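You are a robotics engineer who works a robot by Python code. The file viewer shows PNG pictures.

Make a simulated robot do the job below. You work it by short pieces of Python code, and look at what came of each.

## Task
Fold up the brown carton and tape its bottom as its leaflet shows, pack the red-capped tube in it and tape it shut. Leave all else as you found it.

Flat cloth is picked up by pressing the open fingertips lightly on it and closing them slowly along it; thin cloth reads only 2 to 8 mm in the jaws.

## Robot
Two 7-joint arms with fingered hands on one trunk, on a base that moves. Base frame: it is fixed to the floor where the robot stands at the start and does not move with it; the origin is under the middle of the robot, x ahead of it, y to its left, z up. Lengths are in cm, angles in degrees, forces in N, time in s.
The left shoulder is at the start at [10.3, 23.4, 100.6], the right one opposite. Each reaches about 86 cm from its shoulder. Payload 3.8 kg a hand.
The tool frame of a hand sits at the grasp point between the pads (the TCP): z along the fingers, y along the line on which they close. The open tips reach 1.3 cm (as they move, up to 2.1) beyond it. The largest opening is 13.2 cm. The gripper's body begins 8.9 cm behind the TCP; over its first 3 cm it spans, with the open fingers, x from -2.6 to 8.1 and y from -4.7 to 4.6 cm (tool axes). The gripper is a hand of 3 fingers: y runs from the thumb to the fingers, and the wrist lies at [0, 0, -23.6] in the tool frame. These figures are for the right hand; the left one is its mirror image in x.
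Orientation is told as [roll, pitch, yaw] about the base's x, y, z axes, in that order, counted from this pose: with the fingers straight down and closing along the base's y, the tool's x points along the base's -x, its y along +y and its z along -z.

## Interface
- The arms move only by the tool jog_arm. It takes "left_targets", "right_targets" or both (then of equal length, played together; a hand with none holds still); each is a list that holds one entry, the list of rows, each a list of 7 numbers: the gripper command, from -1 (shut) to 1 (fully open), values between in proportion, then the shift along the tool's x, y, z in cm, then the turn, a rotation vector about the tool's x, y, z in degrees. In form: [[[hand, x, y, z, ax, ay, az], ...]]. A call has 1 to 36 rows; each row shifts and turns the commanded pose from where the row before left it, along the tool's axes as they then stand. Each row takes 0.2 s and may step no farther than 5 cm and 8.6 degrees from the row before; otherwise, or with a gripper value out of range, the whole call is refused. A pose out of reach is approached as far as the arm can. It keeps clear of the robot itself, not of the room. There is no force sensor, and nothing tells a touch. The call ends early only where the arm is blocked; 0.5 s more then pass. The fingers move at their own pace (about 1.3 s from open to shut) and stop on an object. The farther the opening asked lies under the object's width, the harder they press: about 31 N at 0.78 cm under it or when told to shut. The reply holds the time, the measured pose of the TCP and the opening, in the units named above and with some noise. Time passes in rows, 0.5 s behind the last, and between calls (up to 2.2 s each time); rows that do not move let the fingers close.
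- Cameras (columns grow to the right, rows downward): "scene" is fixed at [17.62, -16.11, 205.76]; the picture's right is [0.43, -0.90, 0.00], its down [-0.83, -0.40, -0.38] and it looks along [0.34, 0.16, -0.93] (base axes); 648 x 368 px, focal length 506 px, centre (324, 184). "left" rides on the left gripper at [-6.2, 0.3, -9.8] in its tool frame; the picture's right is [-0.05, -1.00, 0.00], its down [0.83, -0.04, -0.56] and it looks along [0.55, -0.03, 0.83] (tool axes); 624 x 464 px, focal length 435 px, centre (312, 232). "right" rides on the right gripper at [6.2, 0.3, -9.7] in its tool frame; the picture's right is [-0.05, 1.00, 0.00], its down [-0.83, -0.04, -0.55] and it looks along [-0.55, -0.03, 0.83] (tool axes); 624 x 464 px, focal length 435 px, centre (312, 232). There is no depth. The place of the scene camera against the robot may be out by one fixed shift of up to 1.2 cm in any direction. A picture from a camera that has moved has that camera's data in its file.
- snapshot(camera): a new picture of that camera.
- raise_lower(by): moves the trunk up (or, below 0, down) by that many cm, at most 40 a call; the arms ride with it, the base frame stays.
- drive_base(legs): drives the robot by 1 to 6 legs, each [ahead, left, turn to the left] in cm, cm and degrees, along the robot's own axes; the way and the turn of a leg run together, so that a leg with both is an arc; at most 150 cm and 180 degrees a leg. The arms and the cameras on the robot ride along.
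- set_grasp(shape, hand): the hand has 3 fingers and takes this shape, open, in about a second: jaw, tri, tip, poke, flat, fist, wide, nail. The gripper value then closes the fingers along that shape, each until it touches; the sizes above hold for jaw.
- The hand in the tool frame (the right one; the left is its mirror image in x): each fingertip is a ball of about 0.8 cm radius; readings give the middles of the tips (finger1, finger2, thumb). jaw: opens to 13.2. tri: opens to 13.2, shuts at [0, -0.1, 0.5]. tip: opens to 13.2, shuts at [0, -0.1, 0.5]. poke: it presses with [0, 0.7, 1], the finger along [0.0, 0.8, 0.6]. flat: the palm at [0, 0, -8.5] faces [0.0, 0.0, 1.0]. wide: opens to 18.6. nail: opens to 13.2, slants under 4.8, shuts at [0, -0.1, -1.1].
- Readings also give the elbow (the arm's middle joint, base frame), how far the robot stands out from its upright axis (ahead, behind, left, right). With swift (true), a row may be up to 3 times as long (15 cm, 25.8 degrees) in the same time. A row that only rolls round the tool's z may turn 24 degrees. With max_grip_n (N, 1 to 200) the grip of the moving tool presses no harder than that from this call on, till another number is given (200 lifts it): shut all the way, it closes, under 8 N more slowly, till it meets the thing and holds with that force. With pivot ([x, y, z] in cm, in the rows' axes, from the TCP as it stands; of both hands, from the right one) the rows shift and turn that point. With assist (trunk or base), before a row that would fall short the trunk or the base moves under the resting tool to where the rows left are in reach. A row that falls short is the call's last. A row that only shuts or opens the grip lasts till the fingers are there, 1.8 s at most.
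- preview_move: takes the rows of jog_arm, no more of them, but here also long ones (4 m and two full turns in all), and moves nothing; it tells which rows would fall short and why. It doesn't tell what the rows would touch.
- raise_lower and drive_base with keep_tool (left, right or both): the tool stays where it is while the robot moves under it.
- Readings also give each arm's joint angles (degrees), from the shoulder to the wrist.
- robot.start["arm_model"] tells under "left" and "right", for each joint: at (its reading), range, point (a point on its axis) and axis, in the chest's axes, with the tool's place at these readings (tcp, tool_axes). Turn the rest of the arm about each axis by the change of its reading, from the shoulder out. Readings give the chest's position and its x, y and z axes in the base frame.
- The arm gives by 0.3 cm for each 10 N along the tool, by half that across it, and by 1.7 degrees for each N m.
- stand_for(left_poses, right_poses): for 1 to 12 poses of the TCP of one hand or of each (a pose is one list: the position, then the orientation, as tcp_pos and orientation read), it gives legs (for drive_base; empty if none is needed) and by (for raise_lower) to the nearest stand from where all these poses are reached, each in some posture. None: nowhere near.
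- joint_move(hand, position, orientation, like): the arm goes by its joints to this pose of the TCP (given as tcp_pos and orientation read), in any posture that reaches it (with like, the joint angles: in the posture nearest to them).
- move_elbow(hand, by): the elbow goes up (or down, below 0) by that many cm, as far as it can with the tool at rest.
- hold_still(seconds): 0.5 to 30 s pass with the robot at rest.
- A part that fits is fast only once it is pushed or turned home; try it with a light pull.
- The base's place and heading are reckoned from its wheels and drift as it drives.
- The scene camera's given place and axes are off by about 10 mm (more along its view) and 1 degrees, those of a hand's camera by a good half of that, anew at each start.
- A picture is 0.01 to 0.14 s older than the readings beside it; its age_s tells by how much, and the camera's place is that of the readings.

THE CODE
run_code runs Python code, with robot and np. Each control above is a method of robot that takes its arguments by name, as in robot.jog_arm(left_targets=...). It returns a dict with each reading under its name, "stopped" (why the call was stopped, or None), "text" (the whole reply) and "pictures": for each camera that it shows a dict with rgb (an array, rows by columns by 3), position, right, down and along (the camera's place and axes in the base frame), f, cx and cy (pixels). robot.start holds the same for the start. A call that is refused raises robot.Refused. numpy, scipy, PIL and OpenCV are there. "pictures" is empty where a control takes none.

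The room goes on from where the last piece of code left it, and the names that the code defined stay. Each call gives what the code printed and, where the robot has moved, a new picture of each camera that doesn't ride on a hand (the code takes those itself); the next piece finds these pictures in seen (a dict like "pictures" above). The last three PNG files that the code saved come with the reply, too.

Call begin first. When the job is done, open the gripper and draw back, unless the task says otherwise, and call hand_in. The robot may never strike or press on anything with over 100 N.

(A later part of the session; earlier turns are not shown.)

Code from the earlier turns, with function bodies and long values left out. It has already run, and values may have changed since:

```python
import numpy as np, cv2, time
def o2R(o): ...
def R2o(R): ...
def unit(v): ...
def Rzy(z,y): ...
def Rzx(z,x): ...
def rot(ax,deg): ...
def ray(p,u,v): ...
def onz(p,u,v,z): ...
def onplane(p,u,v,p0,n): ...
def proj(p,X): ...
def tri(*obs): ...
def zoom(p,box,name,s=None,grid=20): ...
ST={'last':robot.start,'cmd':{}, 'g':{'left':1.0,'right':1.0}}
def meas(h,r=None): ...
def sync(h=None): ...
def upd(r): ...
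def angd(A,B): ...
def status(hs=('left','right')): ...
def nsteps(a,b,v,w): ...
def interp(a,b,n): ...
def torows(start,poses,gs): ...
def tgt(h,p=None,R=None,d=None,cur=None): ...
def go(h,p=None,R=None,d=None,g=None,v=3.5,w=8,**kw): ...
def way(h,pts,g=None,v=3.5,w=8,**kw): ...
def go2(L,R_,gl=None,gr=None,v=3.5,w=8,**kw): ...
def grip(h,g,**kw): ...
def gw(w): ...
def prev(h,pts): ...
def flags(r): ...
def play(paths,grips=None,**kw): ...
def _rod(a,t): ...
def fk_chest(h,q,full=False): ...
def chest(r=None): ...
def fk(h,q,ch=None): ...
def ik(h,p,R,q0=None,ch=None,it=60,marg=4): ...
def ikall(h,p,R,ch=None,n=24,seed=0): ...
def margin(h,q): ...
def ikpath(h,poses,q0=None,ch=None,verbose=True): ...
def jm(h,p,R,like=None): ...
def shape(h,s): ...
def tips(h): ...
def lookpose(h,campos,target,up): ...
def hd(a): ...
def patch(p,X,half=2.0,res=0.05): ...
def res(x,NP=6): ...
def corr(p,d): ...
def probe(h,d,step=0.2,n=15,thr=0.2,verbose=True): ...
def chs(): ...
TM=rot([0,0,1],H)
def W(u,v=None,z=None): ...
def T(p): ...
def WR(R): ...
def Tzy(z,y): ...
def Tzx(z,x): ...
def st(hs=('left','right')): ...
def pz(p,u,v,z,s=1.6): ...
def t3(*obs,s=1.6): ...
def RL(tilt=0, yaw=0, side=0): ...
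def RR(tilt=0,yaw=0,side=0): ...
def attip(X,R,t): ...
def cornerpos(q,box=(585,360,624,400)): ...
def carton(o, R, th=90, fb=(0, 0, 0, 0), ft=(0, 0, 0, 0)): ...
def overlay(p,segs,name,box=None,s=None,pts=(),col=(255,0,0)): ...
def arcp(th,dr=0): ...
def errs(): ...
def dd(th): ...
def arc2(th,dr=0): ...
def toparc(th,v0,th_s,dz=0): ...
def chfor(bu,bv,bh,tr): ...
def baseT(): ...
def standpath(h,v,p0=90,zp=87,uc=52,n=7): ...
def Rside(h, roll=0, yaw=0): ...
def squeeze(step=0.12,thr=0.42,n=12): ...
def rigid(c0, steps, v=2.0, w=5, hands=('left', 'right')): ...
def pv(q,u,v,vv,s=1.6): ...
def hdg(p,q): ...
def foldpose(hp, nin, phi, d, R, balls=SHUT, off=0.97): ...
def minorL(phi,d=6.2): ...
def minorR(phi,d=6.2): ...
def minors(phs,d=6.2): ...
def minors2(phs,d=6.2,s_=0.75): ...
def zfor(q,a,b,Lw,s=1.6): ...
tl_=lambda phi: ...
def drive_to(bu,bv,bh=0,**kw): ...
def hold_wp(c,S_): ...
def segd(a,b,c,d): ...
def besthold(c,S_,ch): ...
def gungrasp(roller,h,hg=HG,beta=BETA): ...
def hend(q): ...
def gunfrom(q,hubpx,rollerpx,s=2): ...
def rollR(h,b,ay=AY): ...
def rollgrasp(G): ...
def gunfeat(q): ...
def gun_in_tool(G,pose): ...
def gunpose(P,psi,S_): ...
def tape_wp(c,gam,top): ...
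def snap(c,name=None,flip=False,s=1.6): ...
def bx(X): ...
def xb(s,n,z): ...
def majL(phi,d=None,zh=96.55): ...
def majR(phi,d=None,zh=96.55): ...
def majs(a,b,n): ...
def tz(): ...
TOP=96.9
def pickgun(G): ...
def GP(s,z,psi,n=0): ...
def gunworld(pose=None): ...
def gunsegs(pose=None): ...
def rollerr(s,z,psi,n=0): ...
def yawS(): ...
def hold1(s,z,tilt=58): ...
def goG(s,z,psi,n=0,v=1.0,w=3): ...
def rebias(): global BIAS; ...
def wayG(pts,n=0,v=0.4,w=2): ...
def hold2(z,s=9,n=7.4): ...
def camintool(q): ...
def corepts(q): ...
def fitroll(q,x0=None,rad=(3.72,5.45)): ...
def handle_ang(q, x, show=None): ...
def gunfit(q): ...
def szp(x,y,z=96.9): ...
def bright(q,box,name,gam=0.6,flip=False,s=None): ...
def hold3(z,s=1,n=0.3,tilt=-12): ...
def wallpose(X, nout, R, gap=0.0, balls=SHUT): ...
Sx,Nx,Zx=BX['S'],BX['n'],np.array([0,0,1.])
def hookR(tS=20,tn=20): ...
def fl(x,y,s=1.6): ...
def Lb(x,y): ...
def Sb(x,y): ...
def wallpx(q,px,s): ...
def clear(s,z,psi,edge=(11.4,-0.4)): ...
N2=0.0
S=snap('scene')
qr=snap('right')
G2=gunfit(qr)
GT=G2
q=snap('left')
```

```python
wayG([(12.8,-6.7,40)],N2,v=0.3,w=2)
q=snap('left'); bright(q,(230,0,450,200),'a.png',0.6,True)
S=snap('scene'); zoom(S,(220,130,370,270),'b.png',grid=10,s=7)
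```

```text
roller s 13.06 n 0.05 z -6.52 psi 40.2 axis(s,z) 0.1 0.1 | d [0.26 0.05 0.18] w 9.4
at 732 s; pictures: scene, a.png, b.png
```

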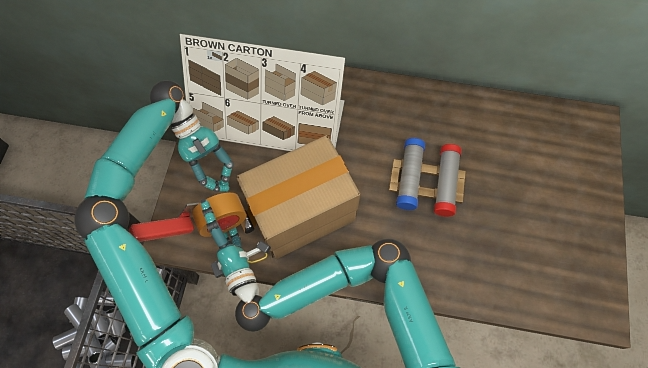

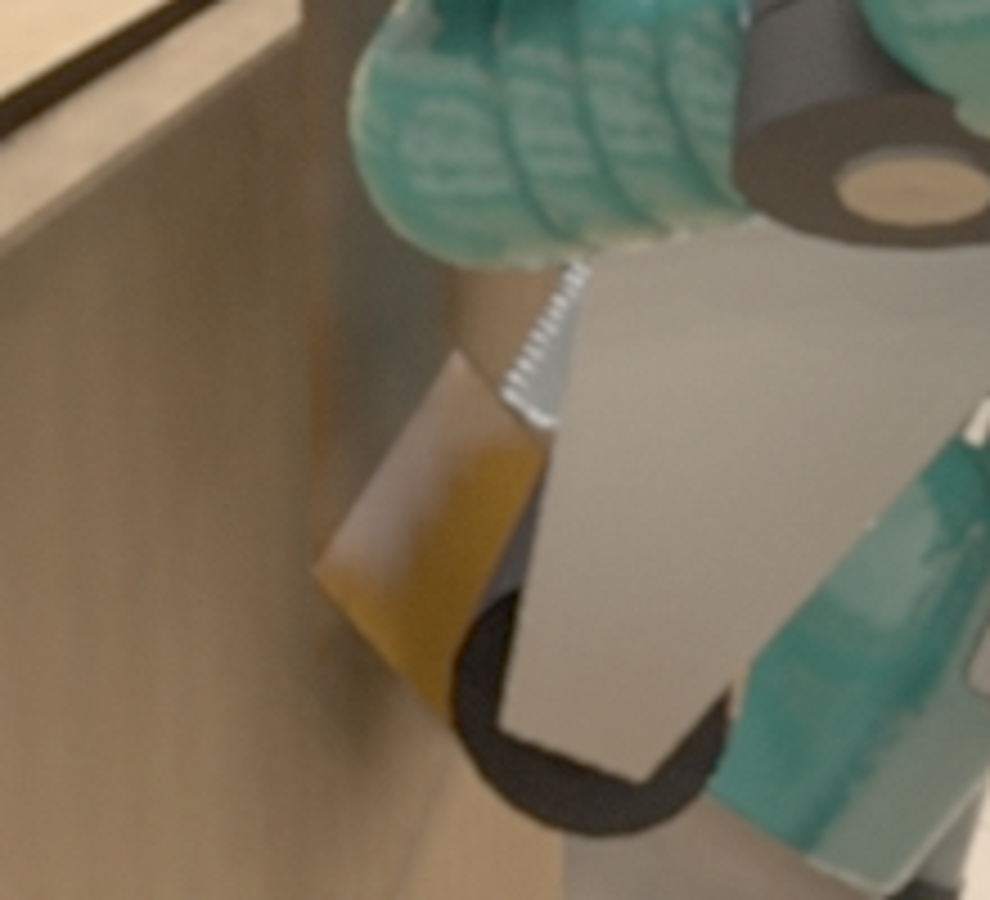

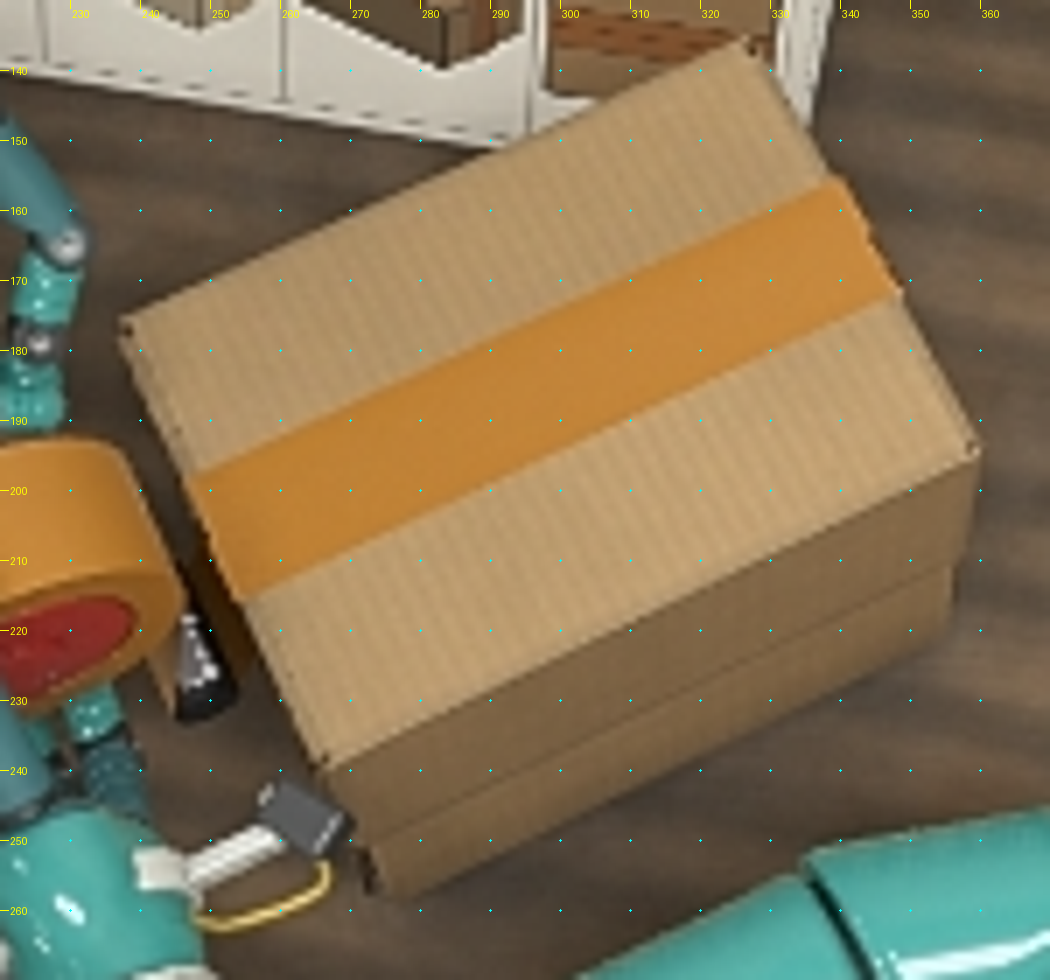

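```python
for px in [(238,177.2),(327.5,136.8),(358.8,194),(266.3,238.8)]: print(bx(pz(S,*px,TOP-0.3,1)))
rebias()
wayG([(12.1,-8.3,40),(11.9,-8.3,47)],N2,v=0.3,w=2)
go('left',d=TM@(-Zx*1.0-Sx*0.8),v=0.5)
q=snap('left'); bright(q,(230,0,450,200),'a.png',0.6,True)
wayG([(11.5,-8.3,48)],N2,v=0.2,w=1)
q=snap('left'); bright(q,(230,0,450,200),'b.png',0.6,True)
wayG([(11.4,-8.3,51)],N2,v=0.2,w=1)
q=snap('left'); bright(q,(230,0,450,200),'c.png',0.6,True)
```

```text
[ 9.61  8.83 96.6 ]
[-14.27   8.49  96.6 ]
[-13.81  -8.3   96.6 ]
[10.   -8.12 96.6 ]
bias [-0.18  0.27  0.25]
roller s 11.60 n 0.00 z -8.22 psi 47.1 axis(s,z) 0.1 -0.1 | d [-0.3   0.    0.08] w 9.4
roller s 11.36 n -0.06 z -8.35 psi 48.2 axis(s,z) 0.3 0.1 | d [-0.14 -0.06 -0.05] w 9.4
roller s 11.24 n -0.04 z -8.23 psi 51.2 axis(s,z) 0.1 0.0 | d [-0.16 -0.04  0.07] w 9.4
at 742 s; pictures: scene, a.png, b.png, c.png
```

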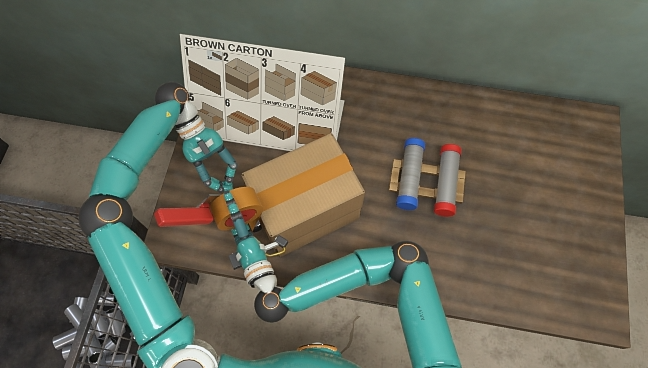

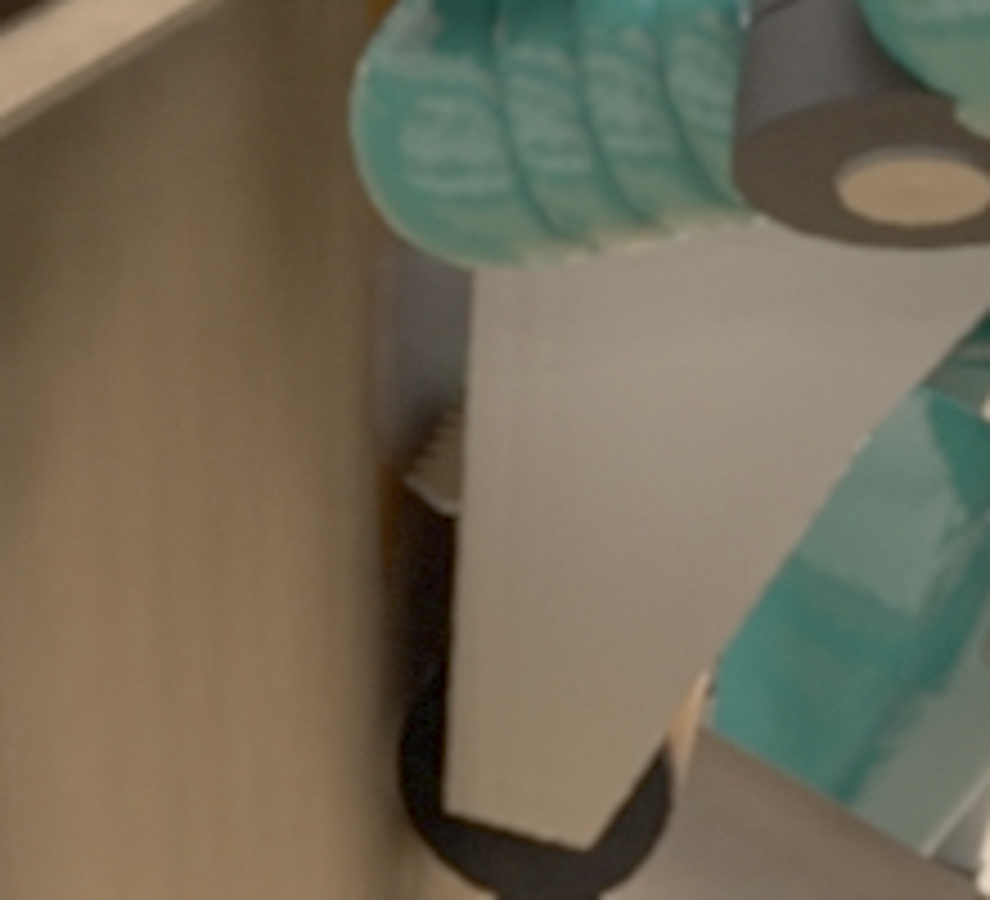

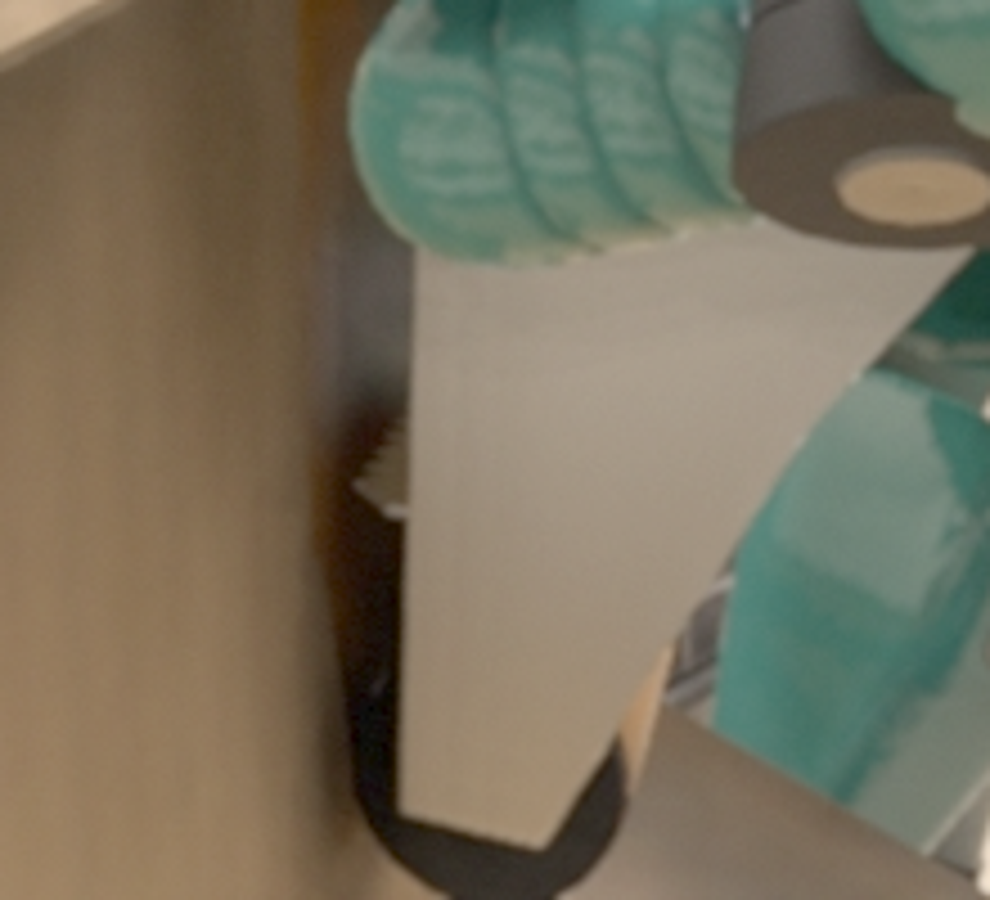

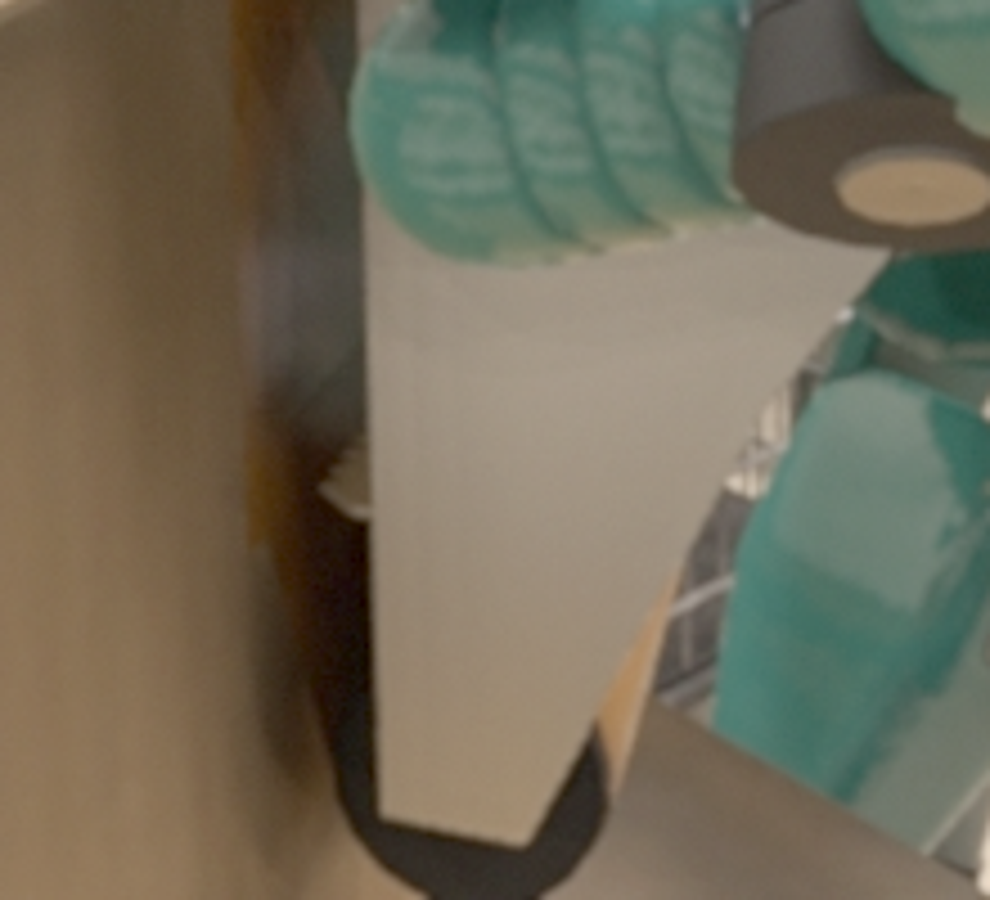

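```python
wayG([(11.6,-8.0,35),(12.0,-7.0,20)],N2,v=0.4,w=3)
q=snap('left'); bright(q,(200,0,450,220),'a.png',0.6,True)
wayG([(13.0,-6.0,20)],N2,v=0.3,w=3)
q=snap('left'); bright(q,(200,0,450,220),'b.png',0.6,True)
wayG([(14.5,-5.5,20)],N2,v=0.3,w=3)
q=snap('left'); bright(q,(200,0,450,220),'c.png',0.6,True)
```

```text
roller s 11.83 n 0.05 z -7.06 psi 20.0 axis(s,z) 0.2 0.2 | d [-0.17  0.05 -0.06] w 9.4
roller s 12.82 n -0.05 z -5.87 psi 20.2 axis(s,z) 0.1 -0.0 | d [-0.18 -0.05  0.13] w 9.4
roller s 14.40 n -0.06 z -5.46 psi 20.2 axis(s,z) 0.2 0.1 | d [-0.1  -0.06  0.04] w 9.4
at 752 s; pictures: scene, a.png, b.png, c.png
```

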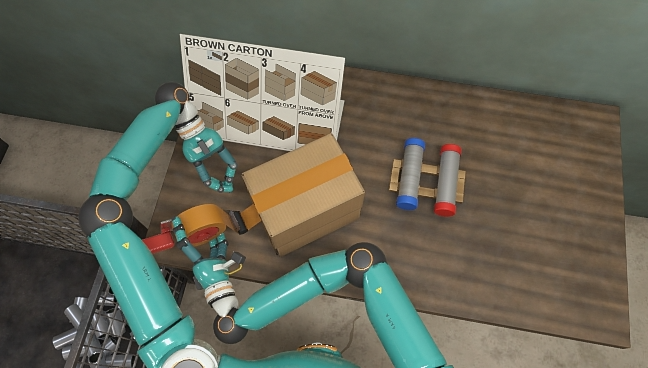

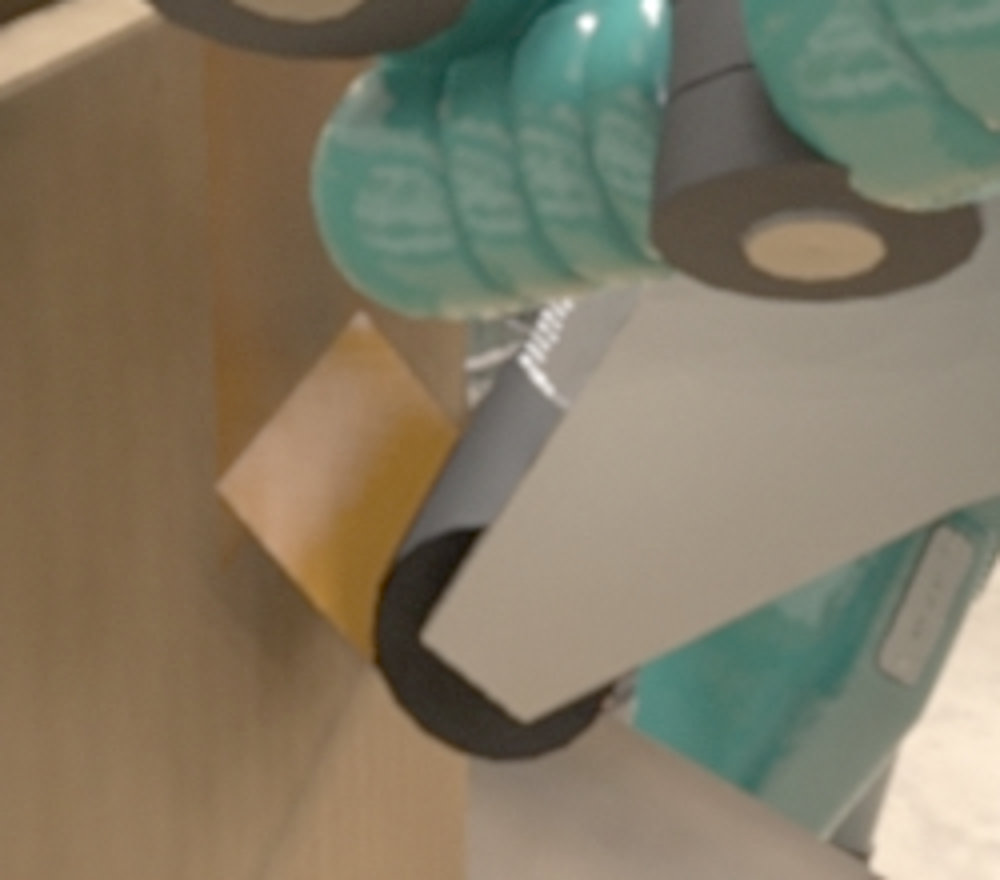

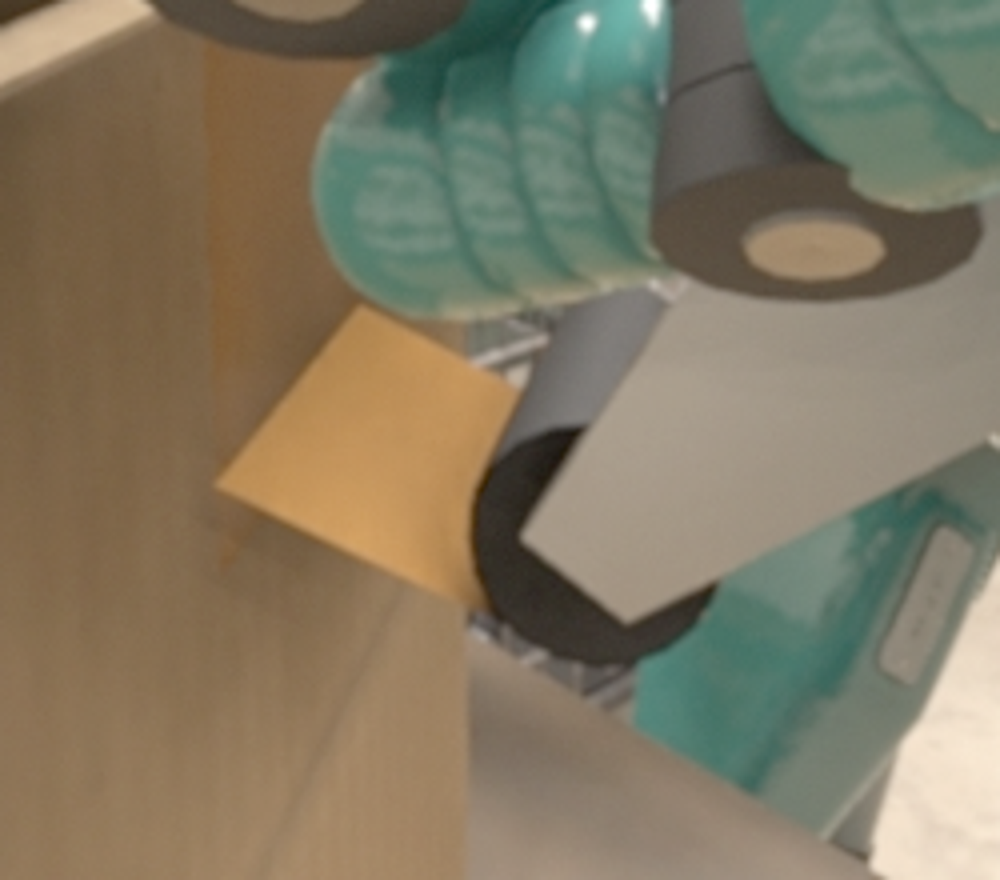

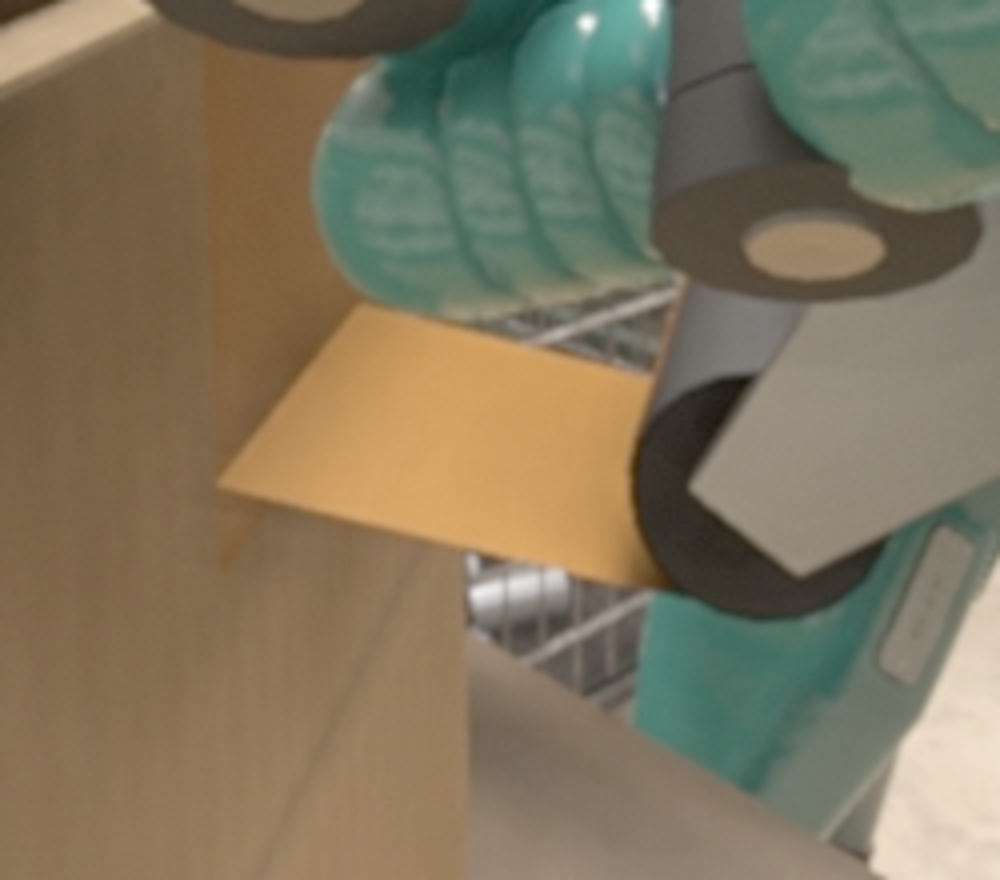

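```python
S=snap('scene'); zoom(S,(220,120,380,270),'a.png',grid=10,s=7)
def boxfit(S,pxs,top):
    # pixels of the four corner notches: (+s,+n),(-s,+n),(-s,-n),(+s,-n)
    P=np.array([pz(S,*p,top-0.3,1) for p in pxs])*[1,1,0]; c=P.mean(0)
    s=(P[0]+P[3]-P[1]-P[2])/2; n=(P[0]+P[1]-P[2]-P[3])/2; print('size',np.linalg.norm(s),np.linalg.norm(n),'angle',np.degrees(np.arccos(unit(s)@unit(n))))
    s=unit(s+np.cross([0,0,1.],n)*0.7); print('c',c,'heading',np.degrees(np.arctan2(s[1],s[0])))
    return dict(c=c,S=s,n=np.cross(s,[0,0,1.]))
way('left',[hold2(4,6,9),hold3(4,-3,4)],v=2,w=6); st()
```

```text
L T [ 58.99  -1.84 102.07] z [-0.17 -0.13 -0.98] y [-0.61  0.79  0.  ] w 0.0 | err [-0.11  0.26 -0.13] 0.3 | q [ 144   56 -110   72  -44   89  -14] elb [ 38.  18. 126.]
R T [ 41.5   16.99 100.35] z [ 0.82  0.57 -0.02] y [ 0.25 -0.39 -0.89] w 9.4 | err [-0.17  0.1   0.29] 0.3 | q [ 117   -6  -85   98   -6  -94 -110] elb [ 38. -21. 105.]
at 759 s; pictures: scene, a.png
```

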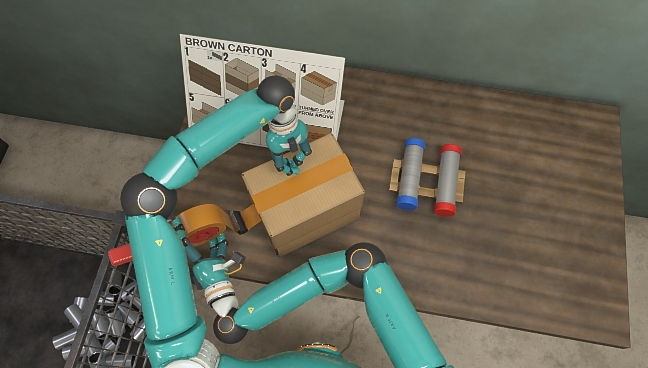

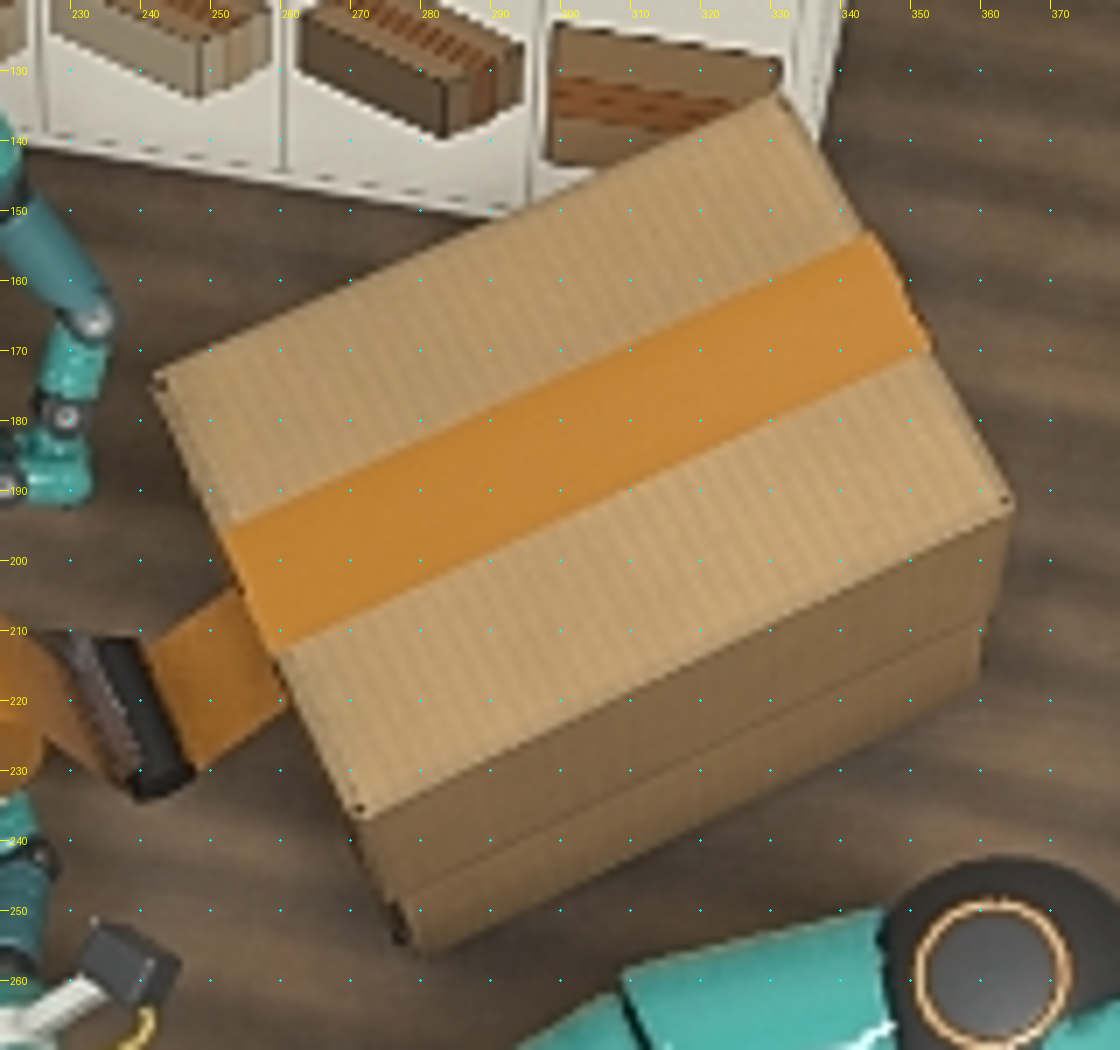

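```python
BX=boxfit(S,[(242.8,174.8),(330.5,133.8),(363.5,191.3),(271.3,235.4)],TOP); Sx,Nx=BX['S'],BX['n']
print(rollerr(17,-5.5,20))
go('left',*hold3(1.2,-1,0.2),v=1.5)
for z in (0.2,-0.7):
    go('left',*hold3(z,-1,0.2),v=0.4); print(z,T(meas('left')[0]-ST['cmd']['left'][0]),T(tips('left'))[:,2].min())
BIAS=np.array([-0.1,0.1,0.15])
N2=0.0
wayG([(15.5,-6.2,40),(14.2,-6.6,51)],N2,v=0.5,w=3)
for s_ in (13.8,13.5,13.2,12.9):
    wayG([(s_,-6.6,51)],N2,v=0.2); errs()
S=snap('scene'); zoom(S,(220,160,320,260),'a.png',grid=0,s=8)
```

```text
size 23.710731722171545 16.93755718082369 angle 90.52584054960205
c [57.46 -3.99  0.  ] heading 126.88770936619285
roller s 17.73 n -0.61 z -5.48 psi 20.2 axis(s,z) 0.7 0.1 | d [ 0.73 -0.61  0.02]
0.2 [-0.14  0.05  0.05] 97.97110864699268
-0.7 [-0.1   0.06  0.6 ] 97.87114296053396
roller s 14.28 n -0.08 z -6.50 psi 51.0 axis(s,z) -0.2 0.3 | d [ 0.08 -0.08  0.1 ] w 9.4
roller s 13.92 n -0.13 z -6.37 psi 51.3 axis(s,z) 0.1 0.3 | d [ 0.12 -0.13  0.23] w 9.41
Lerr [-0.04  0.06  0.61] Rerr [-0.27  0.05  0.39] [0.01, 0.4, -0.01] [[1.17, 5.75, 0.51], [-1.21, 5.34, 0.63], [0.03, -5.87, 0.42]]
roller s 13.78 n -0.18 z -6.42 psi 51.6 axis(s,z) 0.1 0.4 | d [ 0.28 -0.18  0.18] w 9.41
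Lerr [-0.02 -0.06  0.48] Rerr [-0.39  0.09  0.36] [0.01, 0.4, -0.01] [[1.17, 5.75, 0.51], [-1.21, 5.34, 0.63], [0.03, -5.87, 0.42]]
roller s 13.68 n -0.16 z -6.46 psi 52.1 axis(s,z) 0.3 0.4 | d [ 0.48 -0.16  0.14] w 9.41
Lerr [0.03 0.07 0.4 ] Rerr [-0.43  0.17  0.34] [-0.04, 0.23, 0.0] [[1.17, 5.75, 0.51], [-1.21, 5.34, 0.63], [0.03, -5.87, 0.42]]
roller s 13.44 n -0.07 z -6.39 psi 52.1 axis(s,z) 0.3 0.4 | d [ 0.54 -0.07  0.21] w 9.41
Lerr [0.04 0.05 0.38] Rerr [-0.4   0.27  0.41] [-0.04, 0.23, 0.0] [[1.17, 5.75, 0.51], [-1.21, 5.34, 0.63], [0.03, -5.87, 0.42]]
at 773 s; pictures: scene, a.png
```

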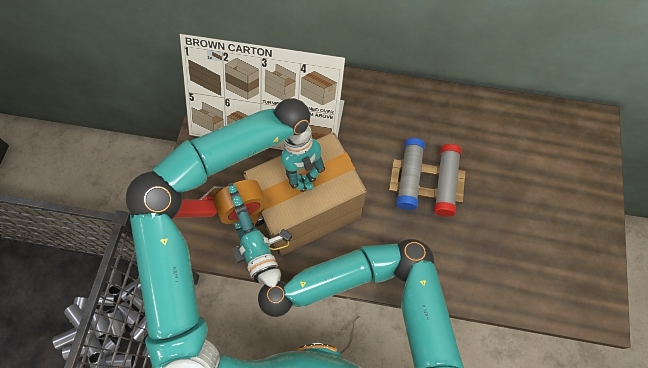

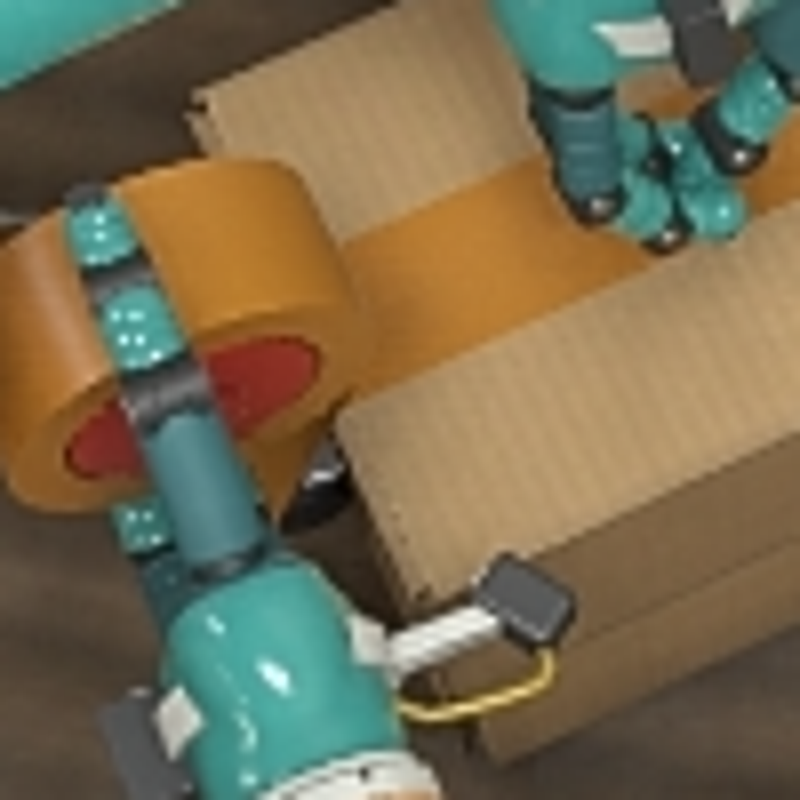

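```python
wayG([(12.9,-7.0,51)],N2,v=0.2)
wayG([(14.2,-7.0,50),(16.5,-6,30)],N2,v=0.4,w=3)
S=snap('scene'); zoom(S,(220,160,320,260),'a.png',grid=0,s=8)
```

```text
roller s 13.42 n -0.09 z -6.71 psi 52.1 axis(s,z) 0.3 0.5 | d [ 0.52 -0.09  0.29] w 9.41
roller s 16.51 n -0.03 z -5.99 psi 30.3 axis(s,z) -0.1 0.3 | d [ 0.01 -0.03  0.01] w 9.41
at 778 s; pictures: scene, a.png
```

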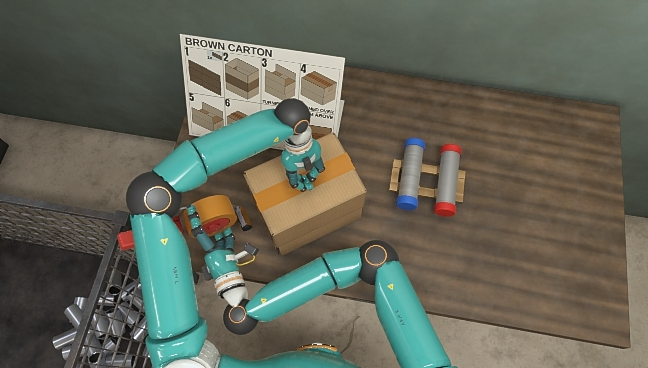

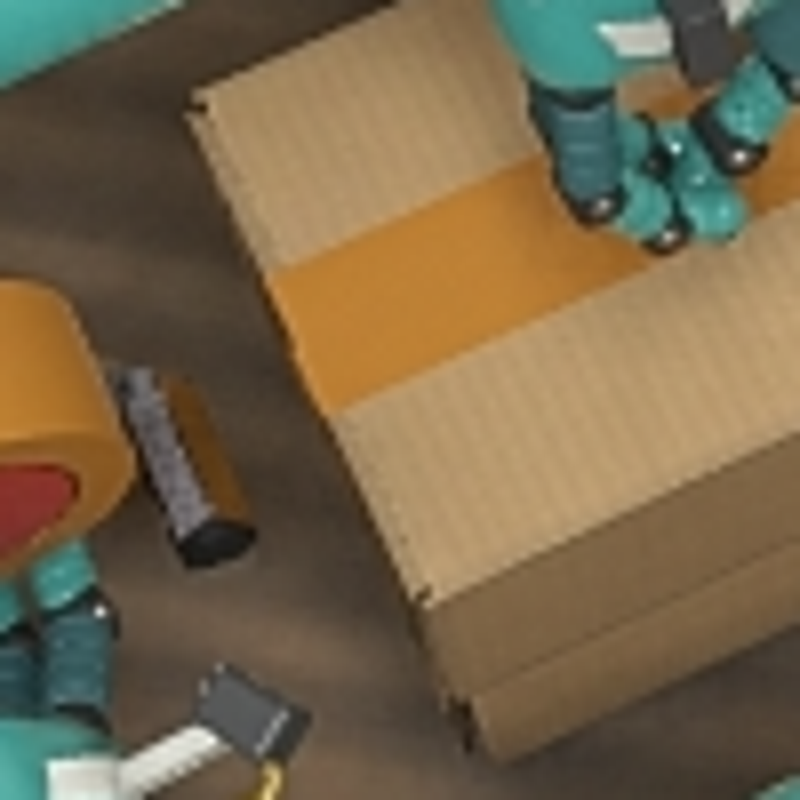

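```python
wayG([(22,-3,30)],N2,v=1.5,w=3)
way('left',[hold3(4,-1,0.2),hold2(4,9,9)],v=2,w=6)
cp=xb(21,17,TOP+5); pV,RV=lookpose('left',W(cp),W(xb(12.2,0,TOP+2)),[0,0,-1]); print(bx(T(pV))-[0,0,TOP],ik('left',pV,RV))
go('left',pV,RV,v=1.5,w=5)
q=snap('left','c',flip=True); bright(q,(200,0,420,200),'b.png',0.6,True); st()
```

```text
roller s 22.05 n 0.03 z -2.93 psi 30.3 axis(s,z) -0.2 0.2 | d [0.05 0.03 0.07] w 9.41
[15.82  6.83  2.94] (array([ 126.87,   82.7 , -107.27,   71.95,  -22.37,   95.37,  -18.51]), np.float64(0.0006892127844762726), np.float64(0.00649273774205727))
L T [53.32 12.82 99.98] z [-0.32 -0.67 -0.68] y [-0.89  0.46 -0.04] w 0.0 | err [-0.11  0.06  0.14] 0.3 | q [ 130   83 -112   72  -21   95  -20] elb [ 31.  31. 119.]
R T [ 40.46  19.4  104.13] z [ 0.83  0.56 -0.02] y [ 0.15 -0.26 -0.95] w 9.41 | err [-0.13  0.01  0.11] 0.3 | q [ 118  -10  -77   93   -5  -94 -107] elb [ 37. -18. 105.]
at 785 s; pictures: scene, c.png, b.png
```

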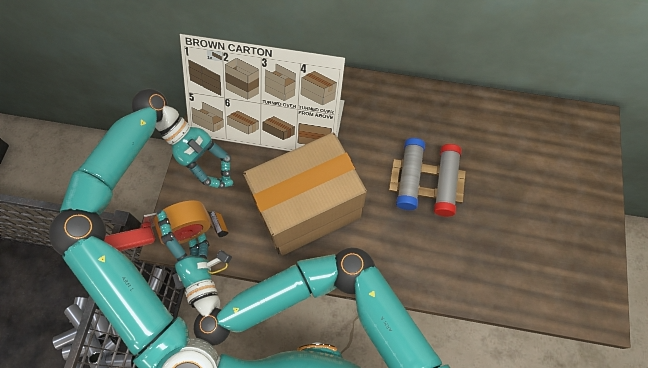

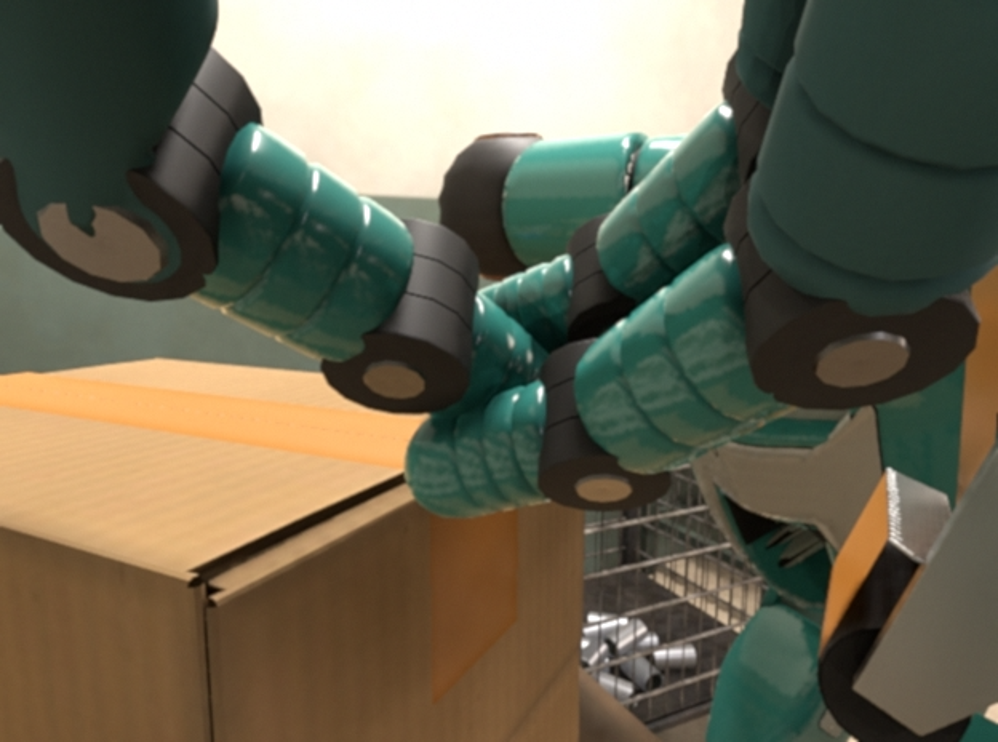

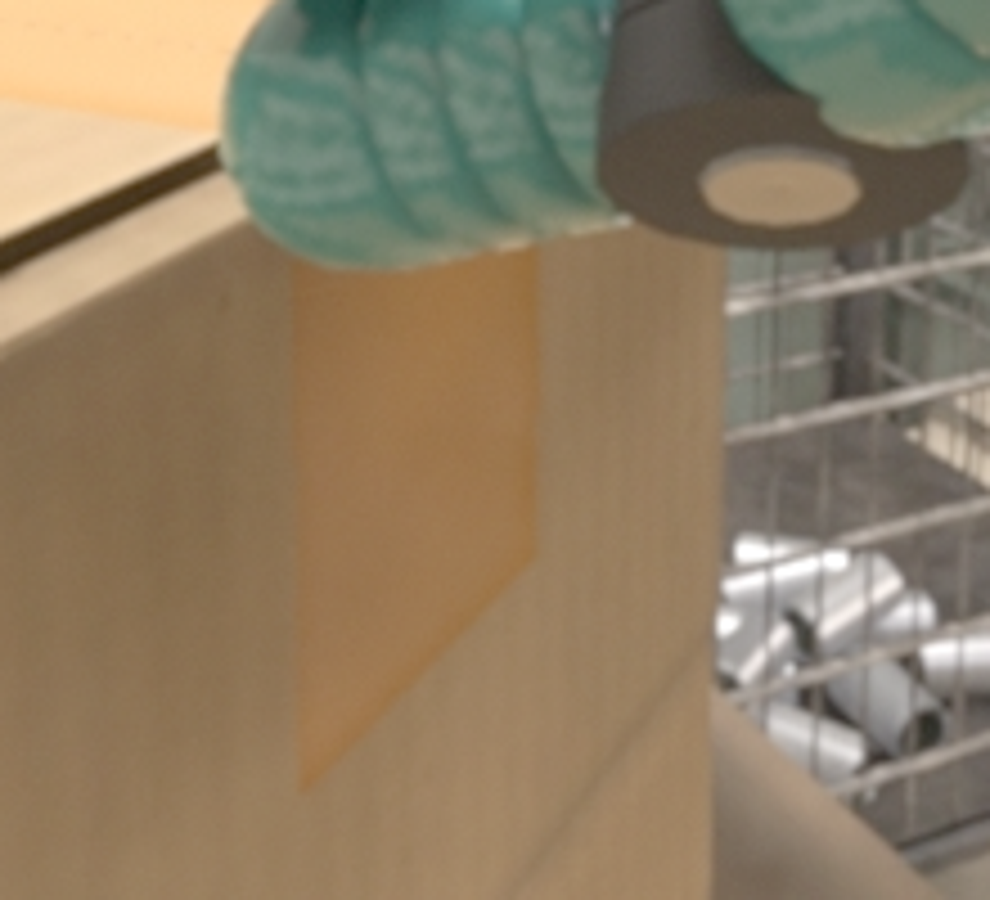

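```python
for px in [(303,795),(535,555)]: print(wallpx(q,Lb(*px),12.05))
go('left',*hold2(10,14,14),v=2.5,w=6)
def laypose(hub,h):
    h=unit(h); b=np.cross(h,[0,0,1.]); ro=np.array(hub,float)-10.66*h-5.94*b
    R=TM@np.column_stack([h,b,np.cross(h,b)])@GT[1].T
    return W(ro)-R@GT[0],R
pl,Rl=laypose([50,-56,80.9],[0,1,0]); print(T(pl),T(Rl[:,2]),T(Rl[:,1]))
wp=[GP(18,8,45),GP(0,14,70),GP(-22,13,95),(W(50,-45,105),Rl),(pl+[0,0,10],Rl),(pl,Rl)]
def dense(h,wp,v=5,w=12,a=None):
    a=a or ST['cmd'][h]; P=[]
    for b in wp: P+=interp(a,b,nsteps(a,b,v,w)); a=b
    return P
qs,wst=ikpath('right',dense('right',wp,8,20)); print(wst)
print([np.round(x) for x in ikall('right',pl,Rl,n=10)])
```

```text
[12.05  2.3  -6.16]
[12.05 -2.51 -6.15]
[ 49.47 -55.49  80.34] [ 0.   -0.05 -1.  ] [-0.67 -0.74  0.04]
[ 119   -3  -68  100   -1  -94 -107] 0.0 0.0 elb [ 43. -11. 108.]
[ 121    2  -59  104    5  -94 -107] 0.0 0.0 elb [ 45. -13. 110.]
[ 117   10  -55  110    8  -91 -106] 0.0 0.0 elb [ 49. -17. 109.]
[ 114   18  -49  114   12  -88 -105] 0.0 0.0 elb [ 51. -21. 108.]
[ 110   25  -43  116   17  -83 -104] 0.0 0.0 elb [ 53. -25. 108.]
[ 107   32  -37  116   24  -77 -104] 0.0 0.0 elb [ 54. -29. 107.]
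[ 100   39  -31  115   29  -69 -105] 0.0 0.0 elb [ 54. -34. 105.]
[  95   44  -26  111   37  -61 -107] 0.0 0.0 elb [ 54. -39. 104.]
[  91   49  -22  104   46  -52 -111] 0.0 0.0 elb [ 53. -42. 103.]
[  89   53  -20   95   59  -45 -118] 0.0 0.0 elb [ 53. -45. 103.]
[  91   65  -23   96   82  -54 -134] 0.0 0.0 elb [ 51. -49. 107.]
[  94   71  -25   95   95  -69 -147] 0.0 0.0 elb [ 50. -51. 110.]
[  97   74  -27   93  101  -85 -156] 0.0 0.0 elb [ 49. -52. 112.]
[ 101   76  -32   94  104  -98 -163] 0.0 0.0 elb [ 49. -53. 113.]
[ 103   76  -35   97  104 -111 -168] 0.1 0.3 elb [ 49. -53. 114.]
[ 115   83  -57  108  108 -111 -168] 1.1 4.6 elb [ 47. -54. 118.]
[  97   85  -43  113  101 -111 -168] 1.6 6.9 elb [ 46. -56. 113.]
[  80   85  -31  116   93 -111 -168] 2.4 10.1 elb [ 45. -58. 110.]
[ 108   97  -80  121   90  -87 -168] 2.7 14.3 elb [ 42. -60. 116.]
[ 152   90 -143  121   88  -63 -168] 2.1 12.6 elb [ 42. -57. 122.]
[ 144   87 -143  119   84  -55 -168] 1.6 10.4 elb [ 44. -56. 121.]
(np.float64(2.669782100272425), np.float64(14.29638665655526))
[array([ 70.,  92., -51., 110., -92.,  81., -10.]), array([ 99.,  95., -87., 110., -87.,  72., -10.]), array([-24., 143.,  17., 103., 123., -45., 157.]), array([  46.,   71.,  -10.,  108.,   72., -106.,  166.]), array([  93.,   -9.,   79.,  110.,  112.,  109., -121.]), array([104.,  -9.,  93., 110., -75., -98.,  55.]), array([  93.,   -9.,   80.,  110.,  -68., -109.,   59.]), array([  46.,   70.,   -9.,  108., -109.,  107.,  -15.])]
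at 789 s; pictures: scene
```

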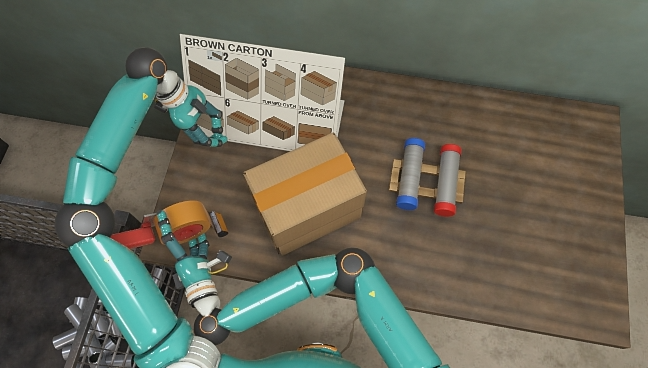

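```python
way('right',[GP(19,8,45),GP(0,15,70),GP(-20,16,95,-4)],v=3,w=7); st(['right'])
qq=np.array(ST['last']['right_joint angles']); like=qq.copy(); like[4]-=180; like[5]*=-1; like[6]+=180; print(like)
p,R=ST['cmd']['right']; print(ik('right',p,R,like))
jm('right',p,R,like); st(['right'])
qs,wst=ikpath('right',dense('right',[(W(50,-52,104),Rl),(pl+[0,0,10],Rl),(pl,Rl)],8,20)); print(wst)
qr=snap('right','a'); G2=gunfit(qr); print(G2[0],GT[0],angd(G2[1],GT[1]))
```

```text
R T [ 70.31 -27.39 123.78] z [ 0.8   0.6  -0.05] y [-0.47  0.56 -0.68] w 0.0 | err [-0.23 -0.25  0.22] 0.3 | q [  86   45   -4  104   55  -63 -121] elb [ 40. -54. 100.]
[  86.    45.1   -3.7  103.5 -125.4   62.6   58.8]
(array([  86.14,   45.54,   -4.88,  103.11, -125.61,   61.67,   59.55]), np.float64(0.0007461058501033567), np.float64(0.004709969354899853))
R T [ 70.57 -27.09 123.45] z [ 0.8   0.6  -0.05] y [-0.47  0.57 -0.68] w 0.0 | err [0. 0. 0.] 0.0 | q [ 105   76  -50  104 -119   30   87] elb [ 34. -63. 114.]
[114  87 -61 103 -78  33  47] 0.0 0.0 elb [ 45. -56. 118.]
[114  90 -59 100 -63  52  26] 0.0 0.0 elb [ 44. -57. 118.]
[116  92 -60  96 -60  70  14] 0.0 0.0 elb [ 44. -57. 119.]
[118  92 -62  95 -62  86   6] 0.0 0.0 elb [ 43. -57. 119.]
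[120  92 -65  97 -66  98  -2] 0.0 0.0 elb [ 43. -57. 119.]
[121  94 -71 103 -72 106  -8] 0.0 0.0 elb [ 43. -58. 119.]
[114  98 -75 108 -76  96 -11] 0.0 0.0 elb [ 41. -60. 118.]
[107  99 -80 110 -80  85 -12] 0.0 0.0 elb [ 41. -61. 117.]
[102  98 -83 111 -84  78 -11] 0.0 0.0 elb [ 41. -60. 115.]
[ 97  95 -85 110 -88  72 -10] 0.0 0.0 elb [ 42. -60. 114.]
(np.float64(0.002028937434152768), np.float64(0.01008838836238573))
Traceback (most recent call last):
  File "code156", line 6, in <module>
    qr=snap('right','a'); G2=gunfit(qr); print(G2[0],GT[0],angd(G2[1],GT[1]))
                             ~~~~~~^^^^
ValueError: attempt to get argmax of an empty sequence
at 801 s; pictures: scene, a.png
```

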